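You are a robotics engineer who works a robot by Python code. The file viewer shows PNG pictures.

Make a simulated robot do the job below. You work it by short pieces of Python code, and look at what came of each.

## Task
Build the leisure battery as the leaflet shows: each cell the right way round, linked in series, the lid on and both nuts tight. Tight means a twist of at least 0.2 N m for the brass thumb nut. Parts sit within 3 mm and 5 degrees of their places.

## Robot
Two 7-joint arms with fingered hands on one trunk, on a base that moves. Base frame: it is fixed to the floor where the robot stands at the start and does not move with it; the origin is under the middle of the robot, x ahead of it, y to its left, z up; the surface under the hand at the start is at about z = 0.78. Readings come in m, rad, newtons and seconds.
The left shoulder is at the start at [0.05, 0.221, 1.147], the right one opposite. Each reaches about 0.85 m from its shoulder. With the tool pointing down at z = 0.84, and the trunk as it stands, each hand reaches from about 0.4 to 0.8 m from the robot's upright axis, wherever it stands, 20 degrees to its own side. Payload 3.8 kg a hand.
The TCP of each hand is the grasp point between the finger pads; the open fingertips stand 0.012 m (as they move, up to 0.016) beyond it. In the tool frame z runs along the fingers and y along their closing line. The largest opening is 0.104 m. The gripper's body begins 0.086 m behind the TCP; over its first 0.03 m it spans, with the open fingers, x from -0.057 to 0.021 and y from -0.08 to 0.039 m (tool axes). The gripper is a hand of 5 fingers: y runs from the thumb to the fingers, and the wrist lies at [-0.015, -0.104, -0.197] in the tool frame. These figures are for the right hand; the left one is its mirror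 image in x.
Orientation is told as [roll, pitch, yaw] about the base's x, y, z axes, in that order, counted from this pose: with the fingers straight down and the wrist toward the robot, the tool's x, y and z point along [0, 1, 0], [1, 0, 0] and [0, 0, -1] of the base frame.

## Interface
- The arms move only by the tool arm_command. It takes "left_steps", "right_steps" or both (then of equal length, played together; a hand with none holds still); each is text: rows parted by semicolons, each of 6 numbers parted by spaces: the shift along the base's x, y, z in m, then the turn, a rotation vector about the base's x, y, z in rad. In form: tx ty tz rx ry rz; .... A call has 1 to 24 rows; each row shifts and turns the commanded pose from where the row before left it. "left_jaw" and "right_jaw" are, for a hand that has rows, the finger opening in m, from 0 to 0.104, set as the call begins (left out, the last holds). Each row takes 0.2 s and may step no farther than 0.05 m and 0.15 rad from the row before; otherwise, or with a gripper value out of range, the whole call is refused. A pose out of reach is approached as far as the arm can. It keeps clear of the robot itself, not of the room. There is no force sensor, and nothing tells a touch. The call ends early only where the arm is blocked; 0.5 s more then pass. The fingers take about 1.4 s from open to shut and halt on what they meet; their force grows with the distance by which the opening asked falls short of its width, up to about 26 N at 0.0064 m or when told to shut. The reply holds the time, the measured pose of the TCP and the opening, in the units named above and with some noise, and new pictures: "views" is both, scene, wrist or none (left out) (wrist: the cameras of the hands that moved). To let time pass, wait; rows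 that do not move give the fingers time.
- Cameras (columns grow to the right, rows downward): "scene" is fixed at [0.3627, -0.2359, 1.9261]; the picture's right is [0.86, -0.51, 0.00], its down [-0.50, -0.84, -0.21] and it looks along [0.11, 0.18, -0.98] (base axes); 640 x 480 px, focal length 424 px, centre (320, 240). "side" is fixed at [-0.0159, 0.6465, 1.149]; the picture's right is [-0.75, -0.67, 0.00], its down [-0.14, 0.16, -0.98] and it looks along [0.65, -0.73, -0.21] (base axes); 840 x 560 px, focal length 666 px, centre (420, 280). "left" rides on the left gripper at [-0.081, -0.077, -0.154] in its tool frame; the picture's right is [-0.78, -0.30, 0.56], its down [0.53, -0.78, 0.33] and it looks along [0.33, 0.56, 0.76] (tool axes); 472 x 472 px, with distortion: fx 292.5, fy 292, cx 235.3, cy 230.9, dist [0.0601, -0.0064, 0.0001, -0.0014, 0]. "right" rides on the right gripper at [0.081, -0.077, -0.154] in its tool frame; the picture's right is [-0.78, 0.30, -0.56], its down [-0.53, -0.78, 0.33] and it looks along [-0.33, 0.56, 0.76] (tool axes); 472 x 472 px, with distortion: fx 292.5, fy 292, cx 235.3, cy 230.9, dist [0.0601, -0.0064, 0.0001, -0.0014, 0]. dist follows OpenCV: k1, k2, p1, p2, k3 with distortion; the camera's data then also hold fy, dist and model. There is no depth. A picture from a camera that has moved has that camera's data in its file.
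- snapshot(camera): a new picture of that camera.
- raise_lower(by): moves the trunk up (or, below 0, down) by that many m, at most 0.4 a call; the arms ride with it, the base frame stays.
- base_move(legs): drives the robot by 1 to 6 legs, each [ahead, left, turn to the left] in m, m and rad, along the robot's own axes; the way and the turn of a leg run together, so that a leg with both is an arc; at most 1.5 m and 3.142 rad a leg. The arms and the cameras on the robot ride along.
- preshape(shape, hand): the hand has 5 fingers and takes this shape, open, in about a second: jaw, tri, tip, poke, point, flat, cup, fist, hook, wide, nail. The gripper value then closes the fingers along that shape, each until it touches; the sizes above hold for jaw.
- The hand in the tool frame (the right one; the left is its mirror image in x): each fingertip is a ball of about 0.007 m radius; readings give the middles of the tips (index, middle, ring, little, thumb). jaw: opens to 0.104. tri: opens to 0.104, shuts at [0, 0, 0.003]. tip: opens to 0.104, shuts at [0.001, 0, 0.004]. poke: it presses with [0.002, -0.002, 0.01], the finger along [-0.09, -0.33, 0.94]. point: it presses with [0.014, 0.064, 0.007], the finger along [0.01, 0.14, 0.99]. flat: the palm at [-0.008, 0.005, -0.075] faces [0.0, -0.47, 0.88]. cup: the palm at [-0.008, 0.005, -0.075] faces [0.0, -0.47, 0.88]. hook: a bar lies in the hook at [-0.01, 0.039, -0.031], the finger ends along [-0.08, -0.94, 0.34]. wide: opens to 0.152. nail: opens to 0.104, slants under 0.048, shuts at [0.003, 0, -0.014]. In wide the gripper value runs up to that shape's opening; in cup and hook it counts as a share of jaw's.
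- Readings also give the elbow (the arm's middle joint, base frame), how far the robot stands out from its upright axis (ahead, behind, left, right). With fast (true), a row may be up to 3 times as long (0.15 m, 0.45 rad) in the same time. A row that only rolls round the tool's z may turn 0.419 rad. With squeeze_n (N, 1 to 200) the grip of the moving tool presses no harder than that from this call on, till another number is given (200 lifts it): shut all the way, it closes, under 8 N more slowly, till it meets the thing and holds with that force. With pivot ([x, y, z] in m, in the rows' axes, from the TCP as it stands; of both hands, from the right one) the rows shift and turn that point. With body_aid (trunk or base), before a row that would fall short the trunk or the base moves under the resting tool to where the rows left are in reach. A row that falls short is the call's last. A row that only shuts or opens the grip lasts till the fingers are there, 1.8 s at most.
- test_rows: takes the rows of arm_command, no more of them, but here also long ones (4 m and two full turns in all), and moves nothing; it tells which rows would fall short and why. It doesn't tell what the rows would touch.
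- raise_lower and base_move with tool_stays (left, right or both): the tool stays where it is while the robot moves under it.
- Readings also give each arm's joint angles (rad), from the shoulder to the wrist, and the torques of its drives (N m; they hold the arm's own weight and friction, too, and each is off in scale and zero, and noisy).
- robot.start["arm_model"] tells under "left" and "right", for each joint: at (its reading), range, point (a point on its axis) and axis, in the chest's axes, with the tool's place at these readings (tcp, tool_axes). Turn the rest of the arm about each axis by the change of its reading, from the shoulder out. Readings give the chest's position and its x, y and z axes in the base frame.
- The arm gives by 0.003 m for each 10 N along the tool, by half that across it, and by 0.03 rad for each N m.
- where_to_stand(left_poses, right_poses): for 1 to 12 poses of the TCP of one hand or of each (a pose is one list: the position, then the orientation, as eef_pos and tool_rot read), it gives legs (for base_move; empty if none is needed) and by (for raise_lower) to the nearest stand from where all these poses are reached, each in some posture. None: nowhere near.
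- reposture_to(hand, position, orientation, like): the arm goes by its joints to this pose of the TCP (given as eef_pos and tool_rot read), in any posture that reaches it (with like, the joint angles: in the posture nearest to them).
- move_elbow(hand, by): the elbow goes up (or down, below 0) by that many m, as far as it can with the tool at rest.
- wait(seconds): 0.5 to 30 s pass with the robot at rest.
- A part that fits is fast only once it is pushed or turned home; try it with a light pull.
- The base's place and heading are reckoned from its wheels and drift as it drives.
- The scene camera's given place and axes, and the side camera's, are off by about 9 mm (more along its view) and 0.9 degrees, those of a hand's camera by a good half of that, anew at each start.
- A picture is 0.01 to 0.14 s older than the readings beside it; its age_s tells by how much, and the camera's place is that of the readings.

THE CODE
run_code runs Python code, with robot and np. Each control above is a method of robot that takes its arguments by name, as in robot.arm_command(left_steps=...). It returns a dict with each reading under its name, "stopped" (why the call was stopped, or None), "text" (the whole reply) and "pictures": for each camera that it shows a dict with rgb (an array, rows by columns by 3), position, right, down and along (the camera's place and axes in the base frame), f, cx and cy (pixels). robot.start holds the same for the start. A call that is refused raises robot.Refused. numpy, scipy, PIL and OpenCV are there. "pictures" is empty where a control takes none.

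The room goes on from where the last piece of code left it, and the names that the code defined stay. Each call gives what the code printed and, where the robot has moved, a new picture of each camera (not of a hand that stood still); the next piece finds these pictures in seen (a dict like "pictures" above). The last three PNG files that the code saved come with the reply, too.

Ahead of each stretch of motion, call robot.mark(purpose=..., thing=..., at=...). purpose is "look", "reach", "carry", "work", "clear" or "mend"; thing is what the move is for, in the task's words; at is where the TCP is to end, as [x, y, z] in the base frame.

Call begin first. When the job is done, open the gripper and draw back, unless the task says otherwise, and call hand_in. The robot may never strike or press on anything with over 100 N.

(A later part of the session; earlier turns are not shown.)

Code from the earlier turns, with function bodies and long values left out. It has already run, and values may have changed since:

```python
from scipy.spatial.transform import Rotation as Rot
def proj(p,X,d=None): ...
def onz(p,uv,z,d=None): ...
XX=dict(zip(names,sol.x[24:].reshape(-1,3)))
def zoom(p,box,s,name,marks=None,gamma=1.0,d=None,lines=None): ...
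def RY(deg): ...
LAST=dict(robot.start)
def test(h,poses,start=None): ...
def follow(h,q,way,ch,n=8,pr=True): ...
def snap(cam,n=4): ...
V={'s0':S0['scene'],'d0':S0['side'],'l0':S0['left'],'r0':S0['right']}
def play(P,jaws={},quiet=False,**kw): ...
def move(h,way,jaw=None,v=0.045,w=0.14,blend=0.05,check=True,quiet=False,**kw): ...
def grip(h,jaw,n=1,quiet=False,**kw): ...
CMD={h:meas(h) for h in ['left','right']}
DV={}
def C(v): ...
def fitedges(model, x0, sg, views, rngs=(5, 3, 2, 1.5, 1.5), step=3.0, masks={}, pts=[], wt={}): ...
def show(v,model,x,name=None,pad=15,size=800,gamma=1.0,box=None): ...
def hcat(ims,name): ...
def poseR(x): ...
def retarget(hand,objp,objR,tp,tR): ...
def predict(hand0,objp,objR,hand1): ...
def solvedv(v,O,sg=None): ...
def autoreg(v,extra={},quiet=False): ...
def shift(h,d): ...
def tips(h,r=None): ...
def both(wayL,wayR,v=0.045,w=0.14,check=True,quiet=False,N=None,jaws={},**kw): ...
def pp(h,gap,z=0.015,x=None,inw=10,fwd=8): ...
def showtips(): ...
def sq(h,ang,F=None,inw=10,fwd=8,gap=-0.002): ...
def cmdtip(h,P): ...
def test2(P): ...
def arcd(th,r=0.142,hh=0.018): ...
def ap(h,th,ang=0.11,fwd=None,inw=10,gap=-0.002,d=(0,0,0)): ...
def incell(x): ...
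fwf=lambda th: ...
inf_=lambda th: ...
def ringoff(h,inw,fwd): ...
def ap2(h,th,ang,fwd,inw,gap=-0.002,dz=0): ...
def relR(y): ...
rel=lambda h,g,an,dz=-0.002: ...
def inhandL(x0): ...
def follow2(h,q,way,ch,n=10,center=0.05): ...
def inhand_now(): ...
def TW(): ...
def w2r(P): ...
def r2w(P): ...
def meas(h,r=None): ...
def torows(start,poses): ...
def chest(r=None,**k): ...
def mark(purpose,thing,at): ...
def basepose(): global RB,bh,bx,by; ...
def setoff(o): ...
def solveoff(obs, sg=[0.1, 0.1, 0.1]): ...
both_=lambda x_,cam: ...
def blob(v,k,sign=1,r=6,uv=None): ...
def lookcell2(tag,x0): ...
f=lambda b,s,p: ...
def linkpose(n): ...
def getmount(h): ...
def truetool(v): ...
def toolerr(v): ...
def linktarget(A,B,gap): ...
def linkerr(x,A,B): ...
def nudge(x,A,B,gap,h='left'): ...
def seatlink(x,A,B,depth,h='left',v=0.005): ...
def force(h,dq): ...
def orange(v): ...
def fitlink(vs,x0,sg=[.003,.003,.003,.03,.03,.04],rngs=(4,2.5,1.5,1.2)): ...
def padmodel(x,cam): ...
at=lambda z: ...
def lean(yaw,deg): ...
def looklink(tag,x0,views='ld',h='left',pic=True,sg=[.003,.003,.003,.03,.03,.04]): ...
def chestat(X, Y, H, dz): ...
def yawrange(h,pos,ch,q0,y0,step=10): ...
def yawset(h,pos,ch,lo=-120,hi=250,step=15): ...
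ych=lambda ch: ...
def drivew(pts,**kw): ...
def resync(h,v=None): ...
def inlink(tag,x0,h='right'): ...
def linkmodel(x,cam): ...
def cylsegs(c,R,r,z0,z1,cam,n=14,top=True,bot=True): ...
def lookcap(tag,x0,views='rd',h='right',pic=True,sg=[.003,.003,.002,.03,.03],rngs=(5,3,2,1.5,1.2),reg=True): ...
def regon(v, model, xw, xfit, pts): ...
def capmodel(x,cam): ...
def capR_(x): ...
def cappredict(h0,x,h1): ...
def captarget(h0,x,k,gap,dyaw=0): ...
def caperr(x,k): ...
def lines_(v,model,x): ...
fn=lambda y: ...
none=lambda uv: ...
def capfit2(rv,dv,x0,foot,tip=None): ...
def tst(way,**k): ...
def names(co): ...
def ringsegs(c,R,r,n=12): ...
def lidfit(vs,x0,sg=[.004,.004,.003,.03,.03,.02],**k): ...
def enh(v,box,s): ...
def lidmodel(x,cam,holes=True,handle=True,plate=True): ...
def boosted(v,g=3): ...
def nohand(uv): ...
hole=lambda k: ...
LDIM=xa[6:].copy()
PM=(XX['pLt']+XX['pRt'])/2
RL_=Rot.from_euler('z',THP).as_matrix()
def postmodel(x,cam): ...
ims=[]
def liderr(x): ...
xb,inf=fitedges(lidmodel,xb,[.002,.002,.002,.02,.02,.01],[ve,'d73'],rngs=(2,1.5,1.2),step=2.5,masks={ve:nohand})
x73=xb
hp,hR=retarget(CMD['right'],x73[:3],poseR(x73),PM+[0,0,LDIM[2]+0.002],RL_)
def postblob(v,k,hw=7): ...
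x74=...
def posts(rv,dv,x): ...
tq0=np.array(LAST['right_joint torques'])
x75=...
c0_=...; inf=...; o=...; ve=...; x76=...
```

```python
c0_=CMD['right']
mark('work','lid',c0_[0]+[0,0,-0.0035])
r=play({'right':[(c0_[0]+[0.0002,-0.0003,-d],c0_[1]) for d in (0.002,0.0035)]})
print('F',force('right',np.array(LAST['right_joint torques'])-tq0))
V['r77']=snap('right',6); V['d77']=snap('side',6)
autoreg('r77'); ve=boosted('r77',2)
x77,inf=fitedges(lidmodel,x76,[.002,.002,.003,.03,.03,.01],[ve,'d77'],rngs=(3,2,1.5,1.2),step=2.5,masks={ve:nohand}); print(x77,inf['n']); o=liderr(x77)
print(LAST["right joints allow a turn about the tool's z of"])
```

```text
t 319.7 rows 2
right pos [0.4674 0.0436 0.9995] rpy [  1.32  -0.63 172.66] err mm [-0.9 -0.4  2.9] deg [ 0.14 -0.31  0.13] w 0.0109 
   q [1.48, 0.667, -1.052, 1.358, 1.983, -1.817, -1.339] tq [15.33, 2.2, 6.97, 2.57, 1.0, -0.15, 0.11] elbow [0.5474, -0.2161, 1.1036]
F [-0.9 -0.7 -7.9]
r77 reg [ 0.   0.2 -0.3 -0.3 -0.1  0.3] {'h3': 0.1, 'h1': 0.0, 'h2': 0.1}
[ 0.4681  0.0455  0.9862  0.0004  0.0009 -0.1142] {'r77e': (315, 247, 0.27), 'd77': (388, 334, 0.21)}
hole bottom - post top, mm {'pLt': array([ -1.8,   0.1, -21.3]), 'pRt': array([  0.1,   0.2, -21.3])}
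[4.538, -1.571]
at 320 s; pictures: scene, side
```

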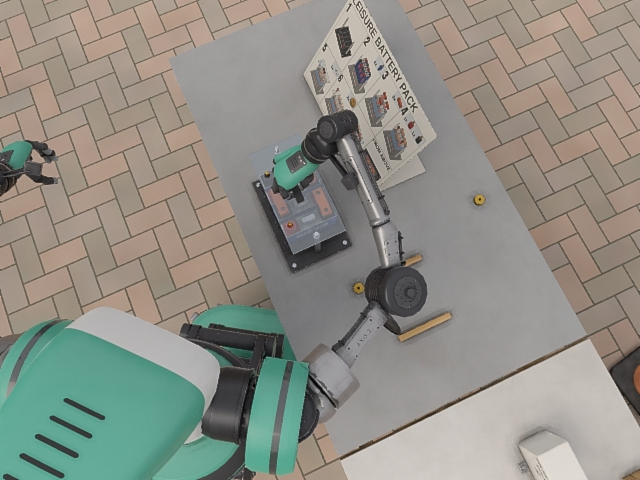

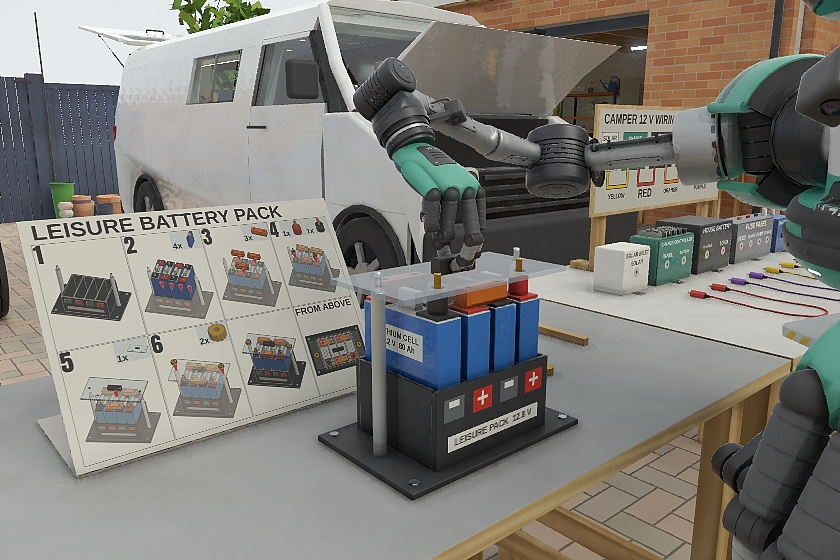

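```python
for k_,vs in(('t4n',['r68','d68']),('t1n',['d68','s69'])):
    xk,inf=fitedges(capmodel,np.r_[XX[k_][:2],0.979,0,0],[.003,.003,.003,.02,.02],vs,rngs=(2.5,1.5,1.2,1.2),step=1.2); print(k_,xk,inf['n'])
show('d68',capmodel,xk,'a.png',size=500)
ch_=chest(); print(ch_)
print('yaw     ',''.join(str(abs(y)//15%10) for y in range(-120,300,15)),' (-120..285)')
for dz in(0,0.04,0.08):
    c_=(ch_[0]+[0,0,dz],ch_[1])
    for nm,pp in(('pL',[*XX['pLt'][:2],1.0]),('pR',[*XX['pRt'][:2],1.0]),('n1',[*XX['n1'][:2],0.795]),('n2',[*XX['n2'][:2],0.795])):
        print(dz,nm.ljust(4),yawset('right',pp,c_,-120,300))
```

```text
t4n [ 0.4169 -0.0149  0.9804 -0.0031  0.0122] {'r68': (140, 121, 0.21), 'd68': (93, 70, 0.37)}
t1n [0.4326 0.1168 0.979  0.1101 0.0495] {'d68': (111, 80, 0.26), 's69': (31, 21, 0.4)}
(array([ 0.0428, -0.232 ,  1.1509]), array([[ 0.6353, -0.7667,  0.0921],
       [ 0.7588,  0.642 ,  0.1102],
       [-0.1436, -0.0001,  0.9896]]))
yaw      8765432101234567890123456789  (-120..285)
0 pL   .....++#############........
0 pR   .....++++....++######+++....
0 n1   ......+......++########++++.
0 n2   .......####.................
0.04 pL   .....++#############+.......
0.04 pR   .....++++.....++######++++..
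0.04 n1   ......++...+++###########++.
0.04 n2   ........##..................
0.08 pL   .....++#############+.......
0.08 pR   ......+++.....++######+++++.
0.08 n1   .....+++++++#############++.
0.08 n2   ............................
at 320 s; pictures: a.png
```

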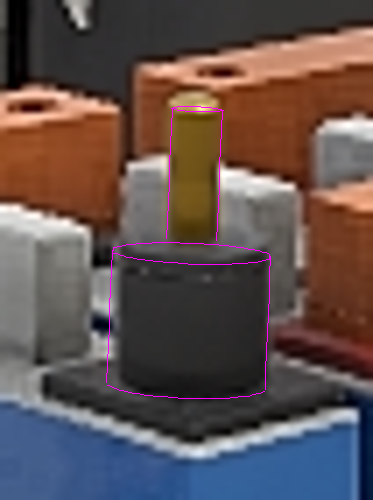

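```python
n1=XX['n1'].copy(); pR=XX['pRt'].copy(); pL=XX['pLt'].copy()
print(onz(C('s69'),(240+525/4,130+597/4),0.795), onz(C('s69'),(240+720/4,130+508/4),0.795))
def tw(h,way):
    P=[(np.array(p,float),RY(R) if np.isscalar(R) else R) for p,R in way]; t=test(h,P); print(t.split('\n')[0])
c0_=CMD['right']
wy=[(c0_[0]+[0,0,0.04],c0_[1]),([0.4936,-0.2,1.035],150),([n1[0],n1[1],0.85],140),([n1[0],n1[1],0.793],140),([n1[0],n1[1],0.95],150),([0.48,-0.17,1.03],175),([pR[0],pR[1],1.03],215),([pR[0],pR[1],1.005],215)]
tw('right',wy+[([pR[0],pR[1],1.0],y) for y in (180,150,120,100,90,80,70,60,45,30,0)])
tw('right',wy+[([pR[0],pR[1],1.0],y) for y in (220,225,230,235,240,245,250,260)])
```

```text
[ 0.5341 -0.2099  0.795 ] [ 0.6782 -0.2283  0.795 ]
every row is in reach
every row is in reach
at 320 s; pictures: scene, side
```

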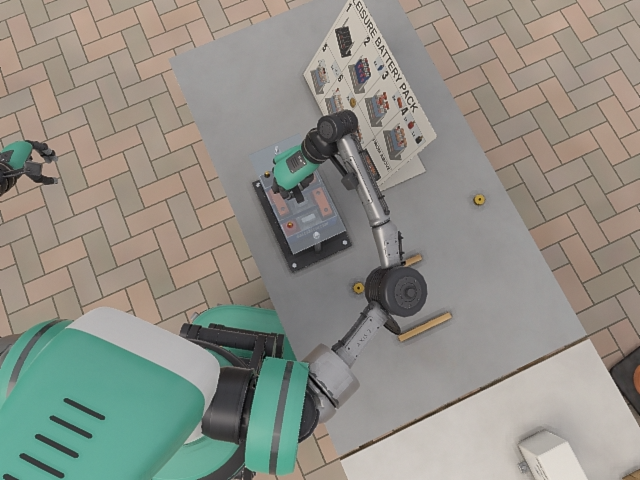

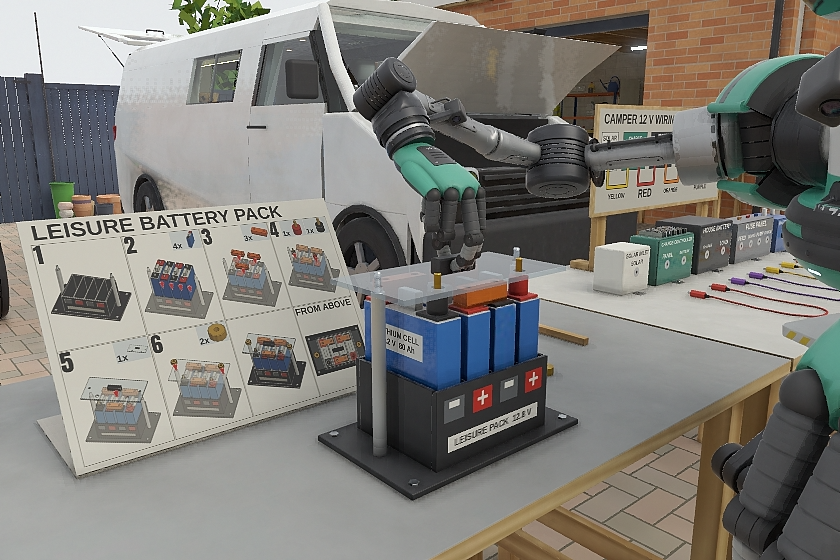

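```python
c0_=CMD['right']
mark('clear','lid',c0_[0]+[0,0,0.04])
r=play({'right':[(c0_[0]+[0,0,0.003],c0_[1])]*3},{'right':0.034},quiet=True)
print(LAST['right_width'])
mark('reach','brass thumb nut',[n1[0],n1[1],0.793])
r=move('right',[([c0_[0][0],c0_[0][1],1.045],172),([0.4936,-0.2,1.04],150),([n1[0],n1[1],0.90],140),([n1[0],n1[1],0.835],140)],jaw=0.044,blend=0.035)
V['r78']=snap('right',6); V['d78']=snap('side',6); V['s78']=snap('scene',4)
autoreg('r78'); toolerr('r78')
u=proj(C('r78'),n1)[0]; zoom(V['r78'],(int(u[0]-45),int(u[1]-45),int(u[0]+45),int(u[1]+45)),10,'a.png',marks=[u])
zoom(V['d78'],(320,230,590,330),5,'b.png')
```

```text
0.032
t 323.8 rows 13
right pos [ 0.4927 -0.2142  0.8334] rpy [  0.34   0.23 140.46] err mm [-0.8 -2.4 -1.6] deg [-0.41  0.04  0.46] w 0.0443 
   q [0.972, 1.745, -1.246, 2.061, 2.194, -1.037, -1.559] tq [5.91, 10.48, 7.79, 1.31, 1.14, -0.03, 0.11] elbow [0.501, -0.4994, 1.1672]
no registration r78 []
r78 true-cmd mm [ 0.7 -3.6 -1. ] deg [-0.43  0.03  0.34]
at 324 s; pictures: scene, right, side, a.png, b.png
```

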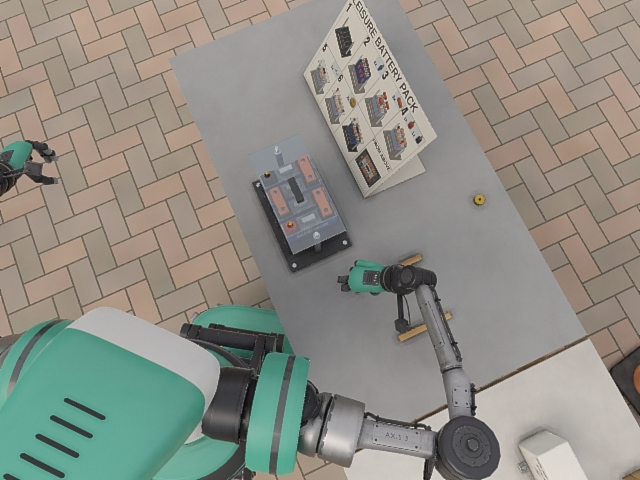

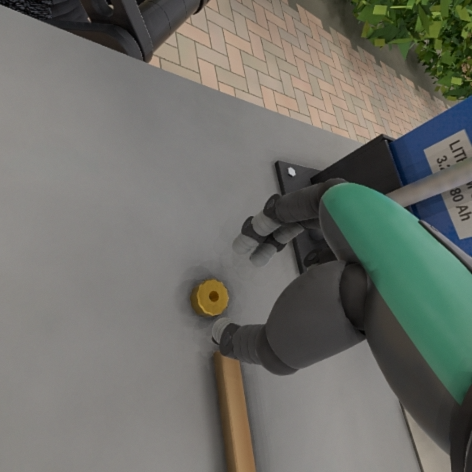

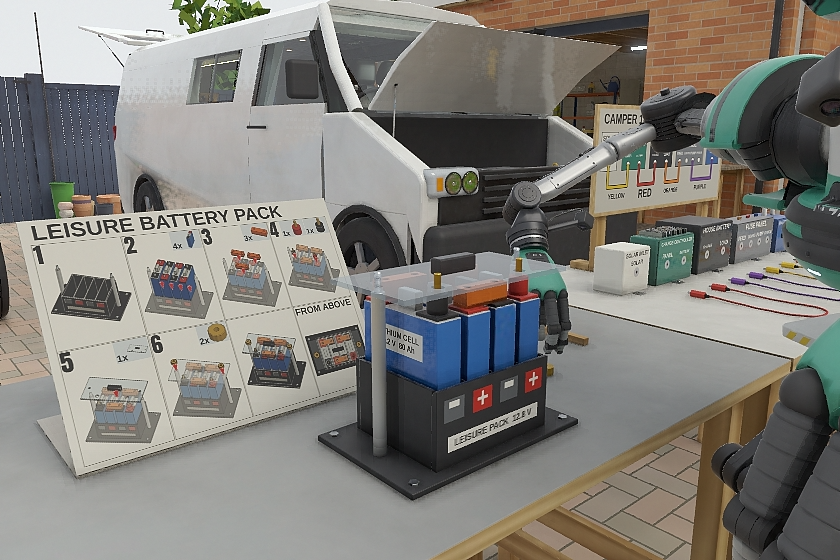

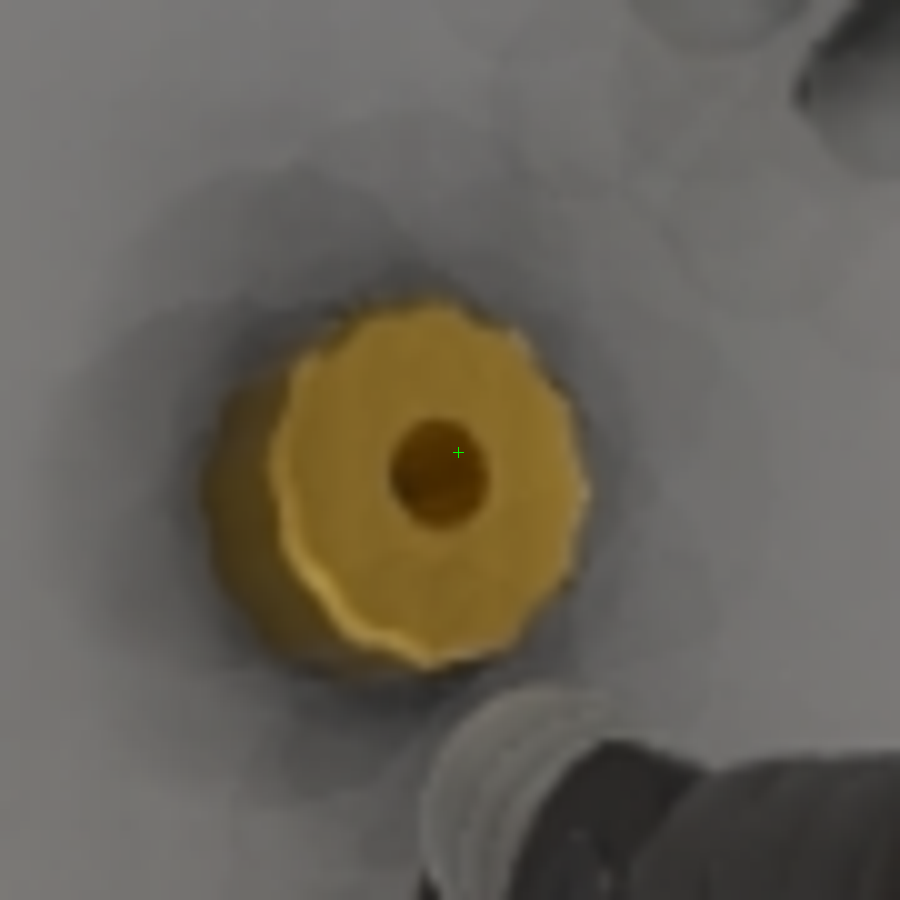

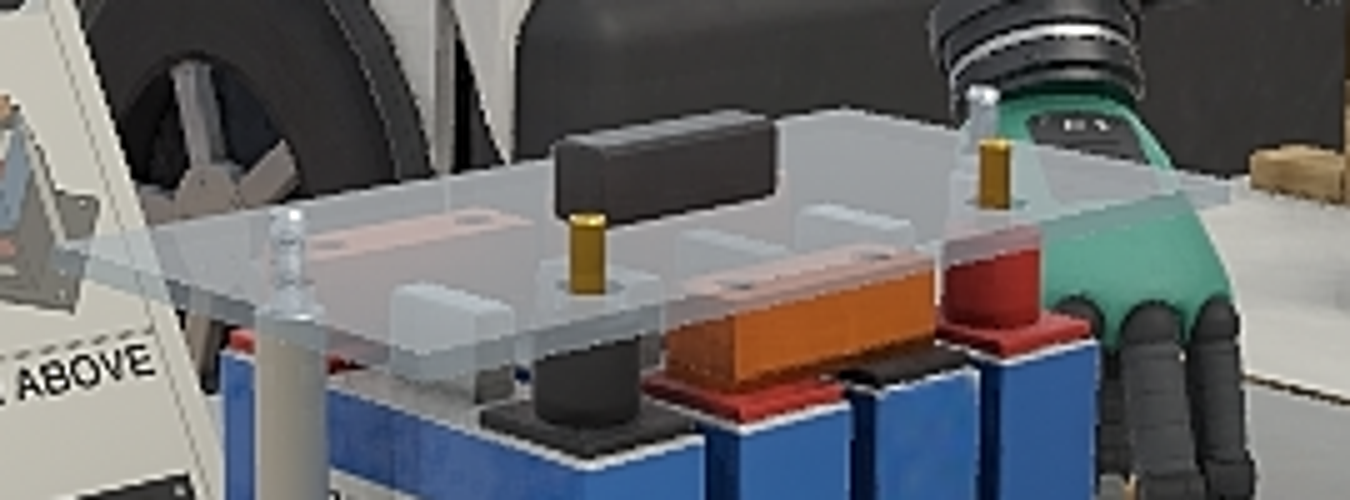

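```python
print({k:proj(C('r78'),XX[k])[0].round(1) for k in ('bB','bC','bD')})
ND=np.array([0.0138,0.014,0.0042])
def nutmodel(x,cam):
    d=x[5:] if len(x)>5 else ND; R=Rot.from_rotvec([x[3],x[4],0]).as_matrix(); e=R.T@(np.array(cam)-x[:3])
    S=cylsegs(x[:3],R,d[0],-d[1],-0.0005,cam,n=16)
    return S+[(a,b,e[2]>0.45*np.linalg.norm(e)) for a,b,v in ringsegs(x[:3],R,d[2],8)]
c_=onz(C('r78'),(int(u[0]-45)+44.0,int(u[1]-45)+47.3),0.794); print(c_)
xn,inf=fitedges(nutmodel,np.r_[c_,0,0,ND],[.003,.003,.0005,.001,.001,.002,.003,.001],['r78'],rngs=(3,2,1.5),step=1.5); print(xn,inf['n'])
hcat([show('r78',nutmodel,xn,None,size=600,pad=8),zoom(V['r78'],(276,156,306,186),20,None,marks=[proj(C('r78'),XX[k])[0] for k in('bB','bC','bD')])],'a.png')
```

```text
{'bB': array([401.8, 192.9]), 'bC': array([292.9, 170.1]), 'bD': array([325.8, 302.7])}
[ 0.4946 -0.2141  0.794 ]
[ 0.4949 -0.2145  0.794   0.     -0.      0.0136  0.013   0.0042] {'r78': (113, 95, 0.22)}
at 324 s; pictures: a.png
```

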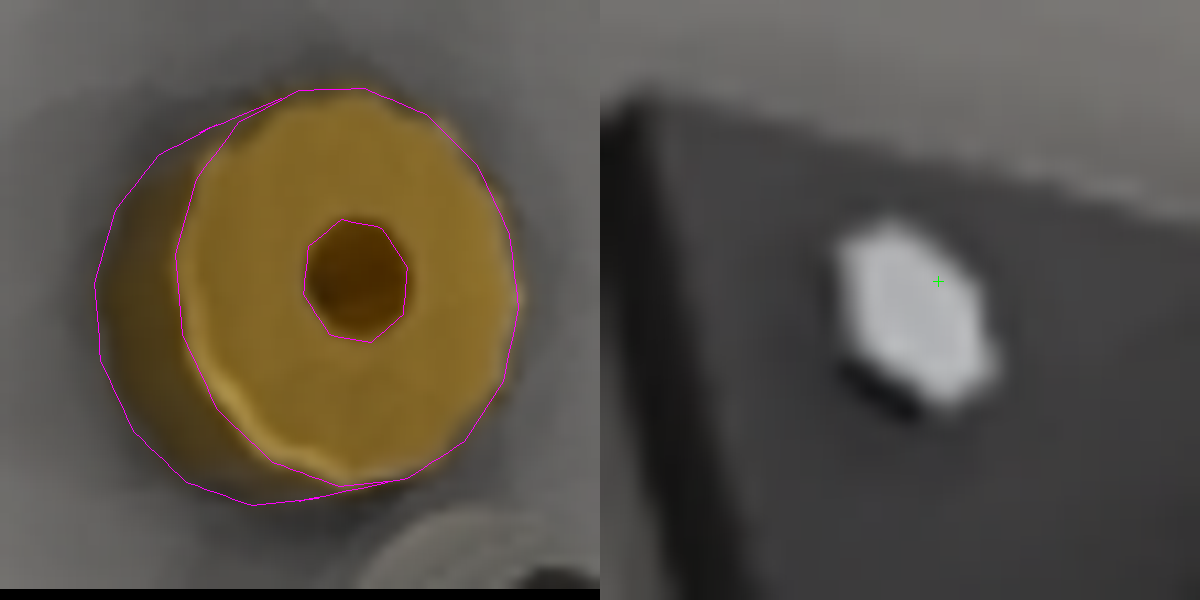

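```python
ND=np.array([0.0136,0.0135,0.0042])
print(solvedv('r78',{'bC':np.array([291.75,171.65]),'n1':proj(C('r78'),xn[:3])[0]}),DV['r78']); e_=toolerr('r78')
xn,inf=fitedges(nutmodel,np.r_[n1,0,0],[.003,.003,.0003,.001,.001],['r78'],rngs=(3,2,1.5),step=1.5); print(xn,inf['n'])
print(LAST['right_fingertips'])
Rg=RY(140)
tgt=np.array([xn[0],xn[1],0.7930])-Rg@[-0.0015,0,0]-e_
print(tgt)
tqa=np.array(LAST['right_joint torques'])
r=move('right',[(tgt+[0,0,0.018],Rg),(tgt,Rg)],jaw=0.04,v=0.02,blend=0.008)
print('F',force('right',np.array(LAST['right_joint torques'])-tqa),LAST['right_fingertips'])
V['r79']=snap('right',6); V['d79']=snap('side',6); toolerr('r79')
u=proj(C('r79'),n1)[0]; zoom(V['r79'],(int(u[0]-60),int(u[1]-60),int(u[0]+60),int(u[1]+60)),8,'a.png',marks=[u])
tp_,tR_=truetool('r79'); zoom(V['d79'],(530,340,590,400),14,'b.png',marks=proj(C('d79'),tp_+np.array(LAST['right_fingertips'])@tR_.T))
```

```text
{'bC': np.float64(0.0695842571655052), 'n1': np.float64(0.12410143435893072)} [-0.0009  0.0016  0.0004  0.0019  0.001   0.0018]
r78 true-cmd mm [-0.6 -1.7 -0.4] deg [-0.32  0.08  0.45]
[ 0.4935 -0.2118  0.7935  0.0001 -0.    ] {'r78': (108, 83, 0.25)}
[[0.0094, 0.029, 0.0046], [-0.0091, 0.0288, 0.0031], [-0.0254, -0.0068, -0.0549], [-0.0362, -0.0081, -0.0624], [-0.0004, -0.0303, 0.0032]]
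[ 0.4931 -0.2113  0.7934]
t 324.9 rows 4
right pos [ 0.4922 -0.2133  0.7931] rpy [  0.23   0.23 140.46] err mm [-0.9 -2.  -0.3] deg [-0.32 -0.03  0.46] w 0.0371 
   q [0.92, 1.679, -1.295, 2.007, 2.162, -0.96, -1.606] tq [6.15, 10.94, 7.53, 1.56, 1.07, -0.1, 0.1] elbow [0.5106, -0.4883, 1.1503]
F [ 0.1 -0.6  0.6] [[0.0073, 0.0264, 0.0043], [-0.0086, 0.0273, 0.0037], [-0.0254, -0.0068, -0.0549], [-0.0362, -0.0081, -0.0624], [0.0001, -0.0278, 0.0028]]
r79 true-cmd mm [-1.2 -1.2  1. ] deg [-0.35  0.05  0.48]
at 325 s; pictures: scene, right, side, a.png, b.png
```

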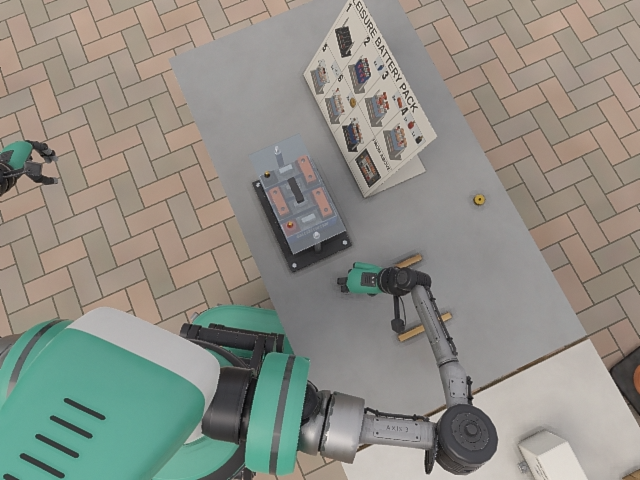

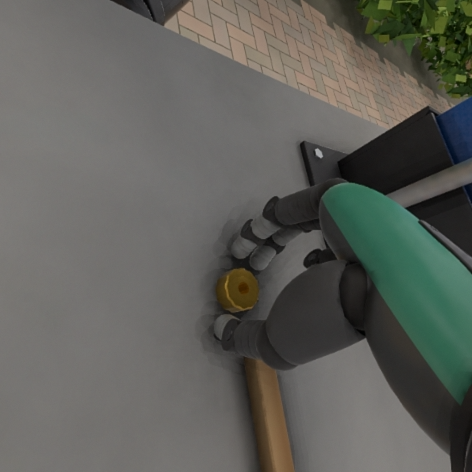

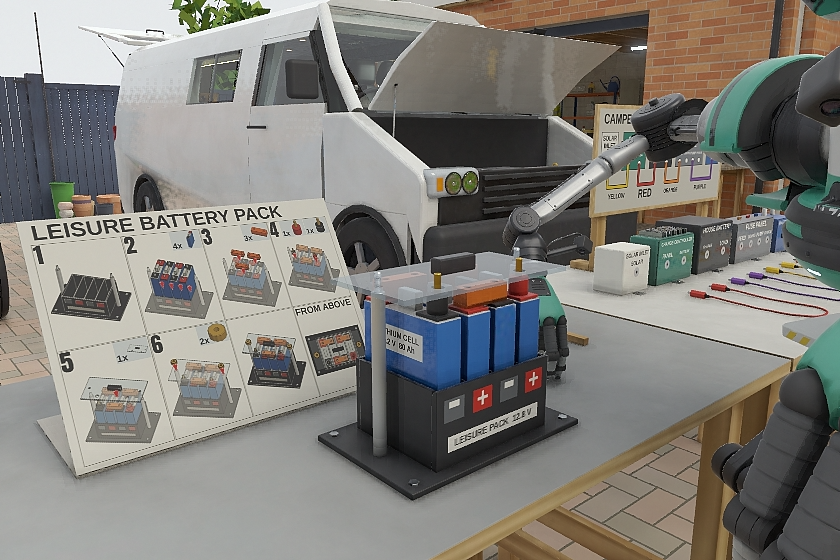

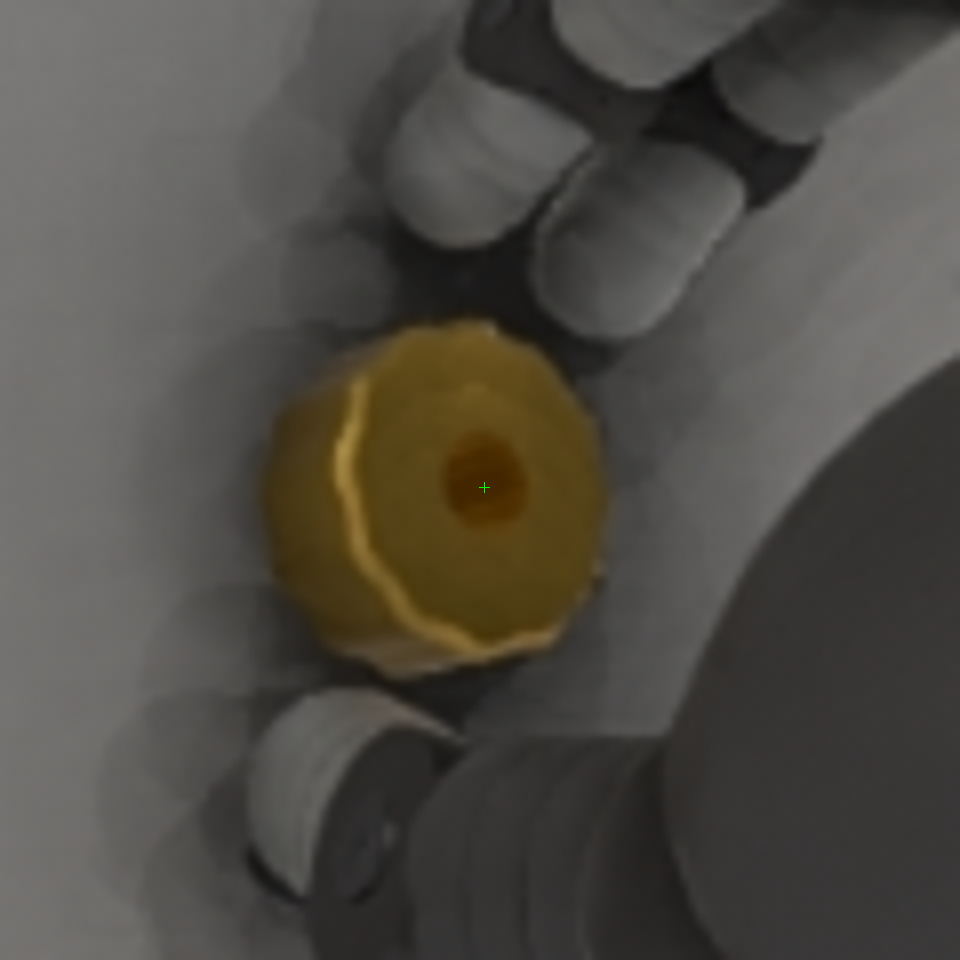

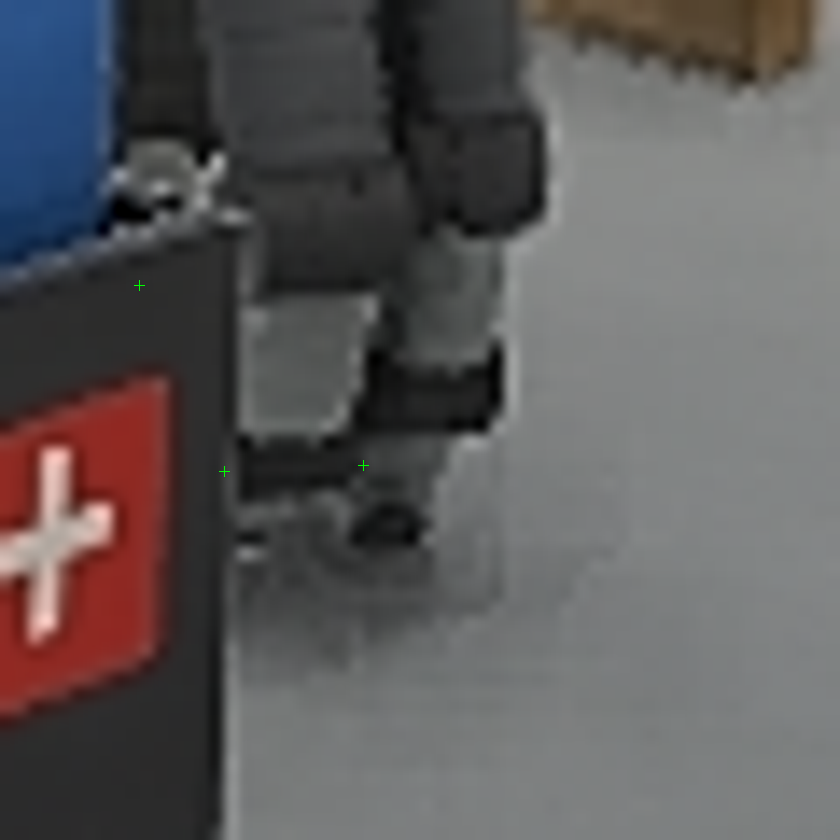

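```python
r=play({'right':[shift('right',[0,0,-0.001])]},{'right':0.0},squeeze_n=15)
print(LAST['right_fingertips'])
if LAST['right_width']>0.028: r=grip('right',0.0,1); print(LAST['right_fingertips'])
V['r80']=snap('right',4)
mark('carry','brass thumb nut',[pR[0],pR[1],1.01])
r=move('right',[shift('right',[0,0,0.03])],v=0.012)
print(LAST['right_fingertips'])
V['r81']=snap('right',6)
def nutmask(uv):
    return ~((uv[:,1]>306)&(uv[:,0]<246)) & ~((uv[:,1]<273))
def nutfit(rv,x0=None,more=[],sg=[.003,.003,.003,.05,.05],rngs=(3,2,1.5,1.2),name='a.png'):
    tp,tR=truetool(rv)
    if x0 is None: x0=np.r_[tp+tR@NIH,0,0]
    x,inf=fitedges(nutmodel,x0,sg,[rv]+more,rngs=rngs,step=1.2,masks={rv:nutmask})
    print(rv,'nut',x[:3].round(4),'tilt',np.degrees(x[3:5]).round(1),inf['n'],'in hand',(tR.T@(x[:3]-tp)*1000).round(1),'sd',(inf['sd']*1000).round(1))
    if name: hcat([show(rv,nutmodel,x,None,size=650,pad=14),show(rv,lambda x,c:[(a,a+1e-5,v) for a,b,v in nutmodel(x,c)],x,None,size=650,pad=14,gamma=0.7)],name)
    return x
NIH=np.array([-0.001,0,0.])
x80=nutfit('r80',name='b.png'); x81=nutfit('r81')
```

```text
t 325.6 rows 1
right pos [ 0.4925 -0.2137  0.7928] rpy [  0.23   0.4  140.35] err mm [-0.6 -2.3  0.4] deg [-0.43 -0.16  0.34] w 0.0212 
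   q [0.918, 1.679, -1.295, 2.005, 2.159, -0.96, -1.604] tq [6.04, 10.12, 6.98, 1.98, 1.1, -0.21, 0.16] elbow [0.5106, -0.4883, 1.1503]
[[0.0077, 0.0177, 0.0048], [-0.0094, 0.0205, 0.0036], [-0.0254, -0.0068, -0.0549], [-0.0362, -0.0081, -0.0624], [0.0, -0.0206, 0.0039]]
t 327.0 rows 5
right pos [ 0.4929 -0.2143  0.8225] rpy [  0.17   0.29 140.35] err mm [-0.3 -3.   0.1] deg [-0.32 -0.11  0.34] w 0.0176 
   q [0.946, 1.73, -1.25, 2.051, 2.183, -1.012, -1.571] tq [6.9, 10.99, 8.33, 1.33, 1.39, -0.23, 0.17] elbow [0.5053, -0.4948, 1.1626]
[[0.0092, 0.0163, 0.0035], [-0.0089, 0.0181, 0.0037], [-0.0247, -0.0058, -0.0643], [-0.0367, -0.0068, -0.0691], [-0.001, -0.0178, 0.0028]]
r80 nut [ 0.4937 -0.2108  0.7892] tilt [2.1 1.1] {'r80': (110, 94, 0.22)} in hand [-2.6  1.5  3.3] sd [ 0.1  0.5  0.7 11.4 19.8]
r81 nut [ 0.4914 -0.2095  0.8196] tilt [ 0.8 -1.1] {'r81': (106, 101, 0.25)} in hand [-3.4  2.9  3.1] sd [ 0.1  0.5  0.7 11.7 18.9]
at 327 s; pictures: scene, right, side, b.png, a.png
```

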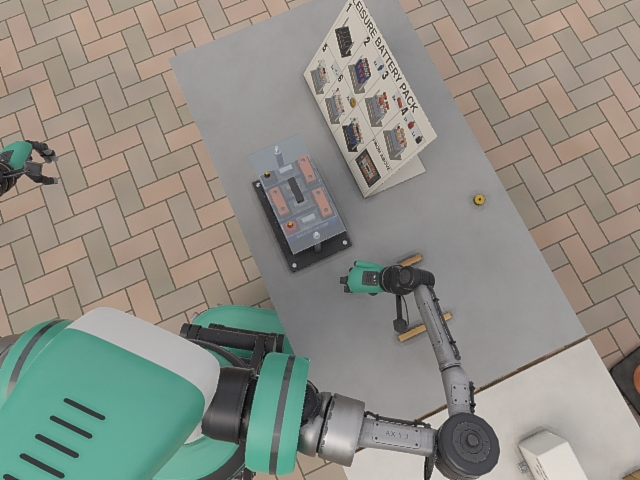

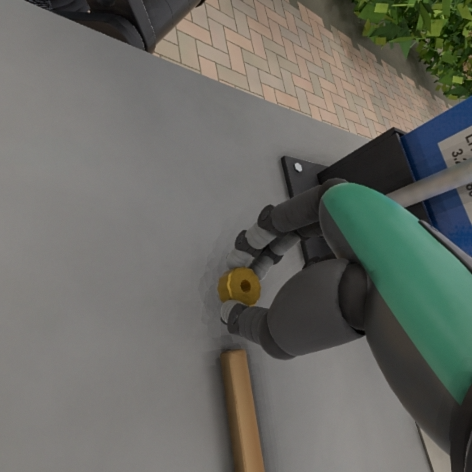

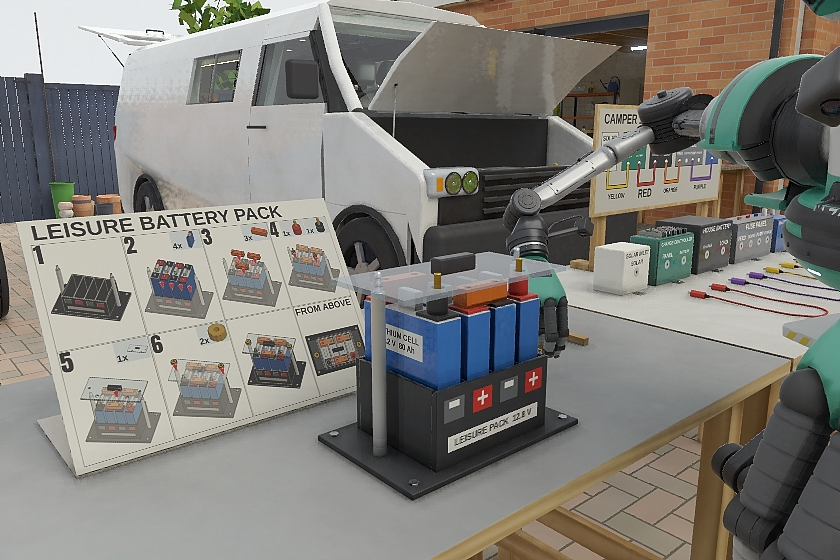

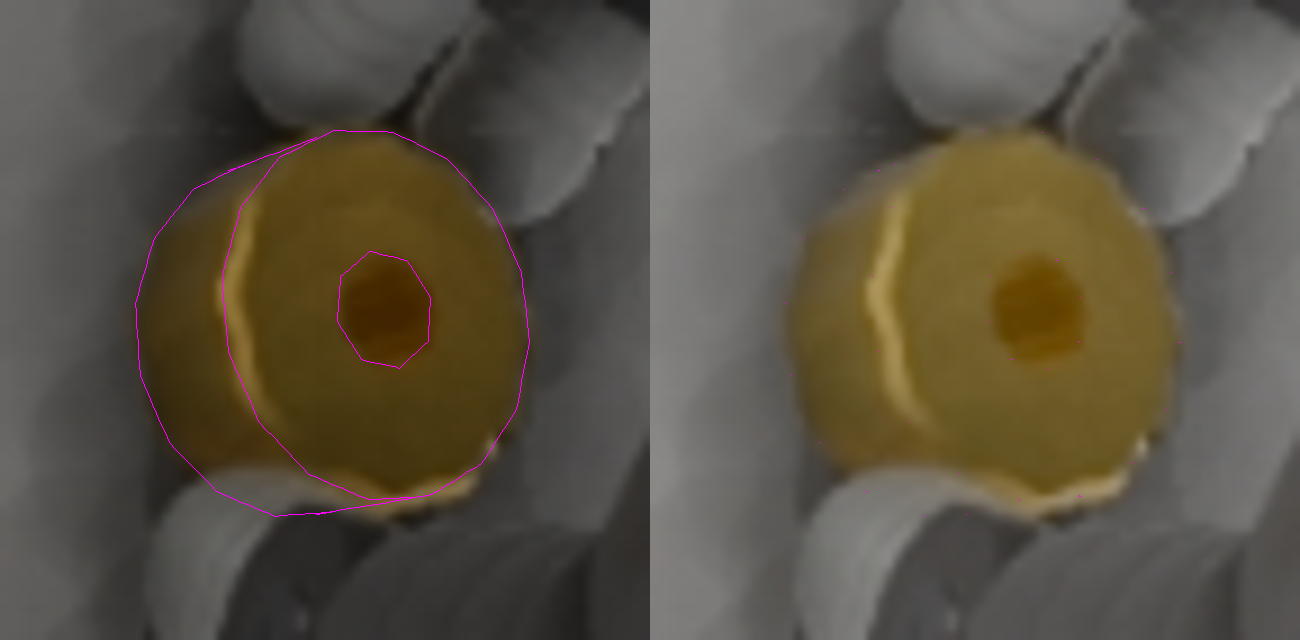

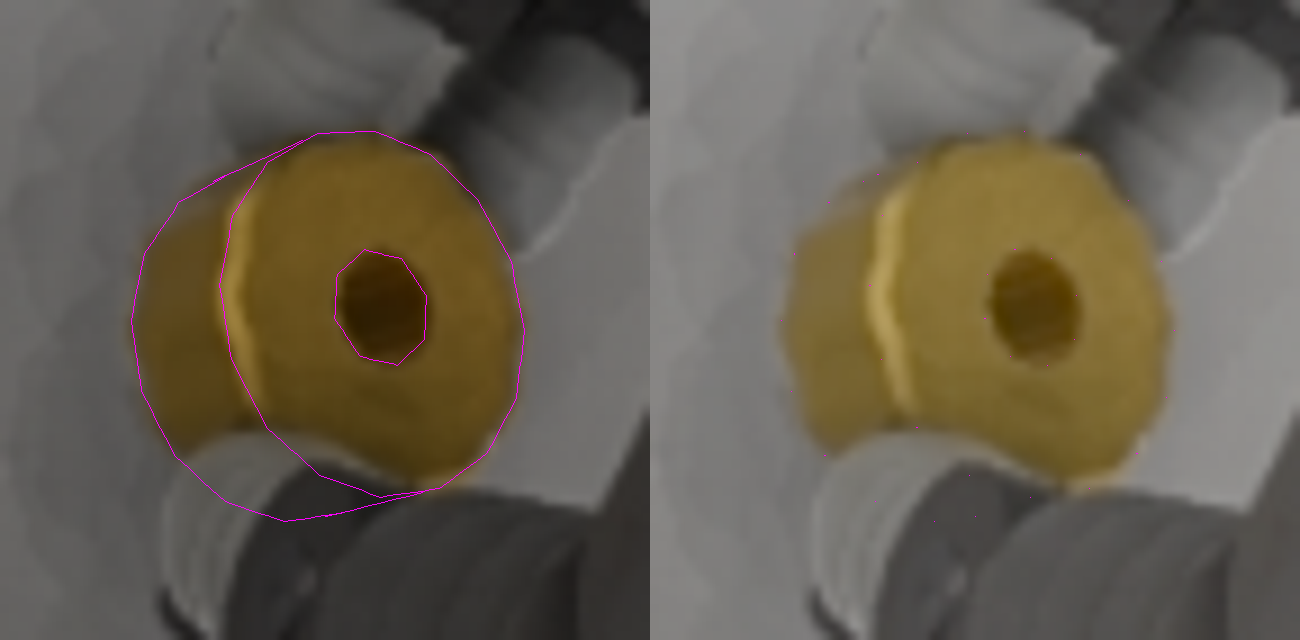

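```python
wy=[([0.493,-0.21,0.93],165),([0.48,-0.17,1.035],195),([pR[0],pR[1],1.035],215),([pR[0],pR[1],1.015],215)]
follow('right',LAST['right_joint angles'],wy+[([pR[0],pR[1],1.005],y) for y in (230,210,180,150,120,90,75,60,45,30)],chest())
for y in (215,225,235):
    print(test('right',[(np.array(p),RY(R_)) for p,R_ in wy[:2]+[([pR[0],pR[1],1.035],y),([pR[0],pR[1],1.015],y)]]))
```

```text
[ 0.493 -0.21   0.93 ] 165 [ 1.15  1.65 -1.08  2.02  2.22 -1.53 -1.66] margin 0.46 err 0.000 elbow [ 0.47 -0.52  1.16]
[ 0.48  -0.17   1.035] 195 [ 1.59  1.3  -1.18  1.89  2.29 -2.   -1.7 ] margin 0.00 err 0.000 elbow [ 0.52 -0.44  1.14]
[ 0.455 -0.066  1.035] 215 [ 2.05  0.87 -1.77  1.65  2.37 -1.93 -2.  ] margin 0.01 err 0.000 elbow [ 0.52 -0.32  1.21]
[ 0.455 -0.066  1.015] 215 [ 2.05  0.88 -1.81  1.66  2.35 -1.89 -2.03] margin 0.09 err 0.000 elbow [ 0.52 -0.32  1.21]
[ 0.455 -0.066  1.005] 230 [ 2.09  0.8  -1.9   1.67  2.31 -1.93 -2.26] margin 0.07 err 0.000 elbow [ 0.52 -0.31  1.22]
[ 0.455 -0.066  1.005] 210 [ 2.02  0.91 -1.8   1.68  2.35 -1.84 -1.96] margin 0.09 err 0.000 elbow [ 0.53 -0.33  1.2 ]
[ 0.455 -0.066  1.005] 180 [ 1.86  1.08 -1.59  1.77  2.31 -1.65 -1.52] margin 0.19 err 0.000 elbow [ 0.53 -0.38  1.17]
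[ 0.455 -0.066  1.005] 150 [ 1.7   1.27 -1.39  1.94  2.19 -1.41 -1.06] margin 0.38 err 0.000 elbow [ 0.52 -0.43  1.15]
[ 0.455 -0.066  1.005] 120 [ 1.62  1.43 -1.29  2.15  1.98 -1.17 -0.53] margin 0.36 err 0.000 elbow [ 0.5  -0.47  1.15]
[ 0.455 -0.066  1.005] 90 [ 1.6   1.51 -1.25  2.35  1.61 -1.08  0.17] margin 0.16 err 0.000 elbow [ 0.49 -0.49  1.15]
[ 0.455 -0.066  1.005] 75 [ 1.58  1.5  -1.22  2.43  1.41 -1.16  0.55] margin 0.09 err 0.000 elbow [ 0.49 -0.49  1.15]
[ 0.455 -0.066  1.005] 60 [ 1.58  1.45 -1.21  2.48  1.25 -1.31  0.9 ] margin 0.03 err 0.000 elbow [ 0.5  -0.48  1.15]
[ 0.455 -0.066  1.005] 45 [ 1.63  1.35 -1.26  2.5   1.14 -1.5   1.22] margin 0.01 err 0.000 elbow [ 0.51 -0.45  1.15]
[ 0.455 -0.066  1.005] 30 [ 1.82  1.24 -1.45  2.49  1.12 -1.68  1.53] margin 0.01 err 0.000 elbow [ 0.52 -0.42  1.16]
every row is in reach
right fingertips at the last pose, as now bent (base frame): [[0.466, -0.044, 1.011], [0.454, -0.031, 1.011], [0.462, -0.004, 1.079], [0.456, 0.005, 1.085], [0.486, -0.016, 1.012]]
every row is in reach
right fingertips at the last pose, as now bent (base frame): [[0.469, -0.045, 1.011], [0.455, -0.035, 1.011], [0.458, -0.006, 1.079], [0.451, 0.002, 1.085], [0.484, -0.014, 1.012]]
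every row is in reach
right fingertips at the last pose, as now bent (base frame): [[0.473, -0.046, 1.011], [0.456, -0.038, 1.011], [0.455, -0.009, 1.079], [0.446, -0.003, 1.085], [0.481, -0.012, 1.012]]
at 327 s; pictures: scene, side
```

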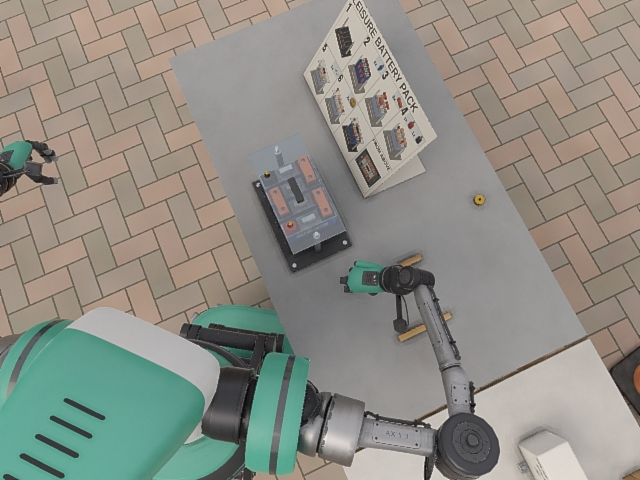

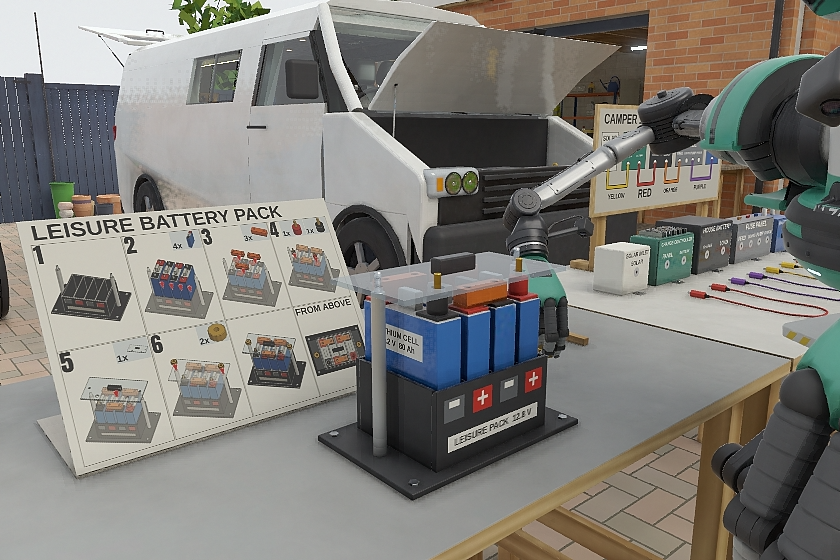

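```python
NIH=np.array([-0.0014,0.0009,-0.0009])
Rg=RY(215); hp=np.array([pR[0],pR[1],pR[2]+0.005+ND[1]])-Rg@NIH
r=move('right',[([0.492,-0.205,0.93],160),([0.475,-0.15,1.03],190),([hp[0],hp[1],1.032],215),(hp,215)],v=0.04,blend=0.04)
V['r82']=snap('right',8); V['d82']=snap('side',8)
autoreg('r82'); toolerr('r82')
x82=nutfit('r82',more=['d82'])
u=proj(C('d82'),pR)[0]; b=(int(u[0]-30),int(u[1]-35),int(u[0]+30),int(u[1]+25))
hcat([show('d82',nutmodel,x82,None,box=b,size=700),zoom(V['d82'],b,700/60,None,marks=[u])],'b.png')
```

```text
t 329.9 rows 12
right pos [ 0.457  -0.0694  1.0188] rpy [   0.29    0.06 -144.64] err mm [ 0.4 -2.6 -0.4] deg [-0.2  -0.21  0.36] w 0.0174 
   q [1.822, 0.894, -1.497, 1.667, 2.255, -2.009, -1.923] tq [14.93, 0.68, 9.12, 0.31, 1.14, -0.31, 0.17] elbow [0.5625, -0.2752, 1.1642]
r82 reg [-0.   0.5  0.3  2.8  0.9  0.1] {'bC': 0.1, 'bD': 0.1}
r82 true-cmd mm [ 1.4 -1.6  0.3] deg [-0.07 -0.17  0.51]
r82 nut [ 0.4558 -0.0679  1.0196] tilt [ 1.1 -2.4] {'r82': (105, 97, 0.19), 'd82': (53, 43, 0.23)} in hand [-1.8  1.6 -0.1] sd [ 0.1  0.1  0.1 12.  10.1]
at 330 s; pictures: scene, right, side, a.png, b.png
```

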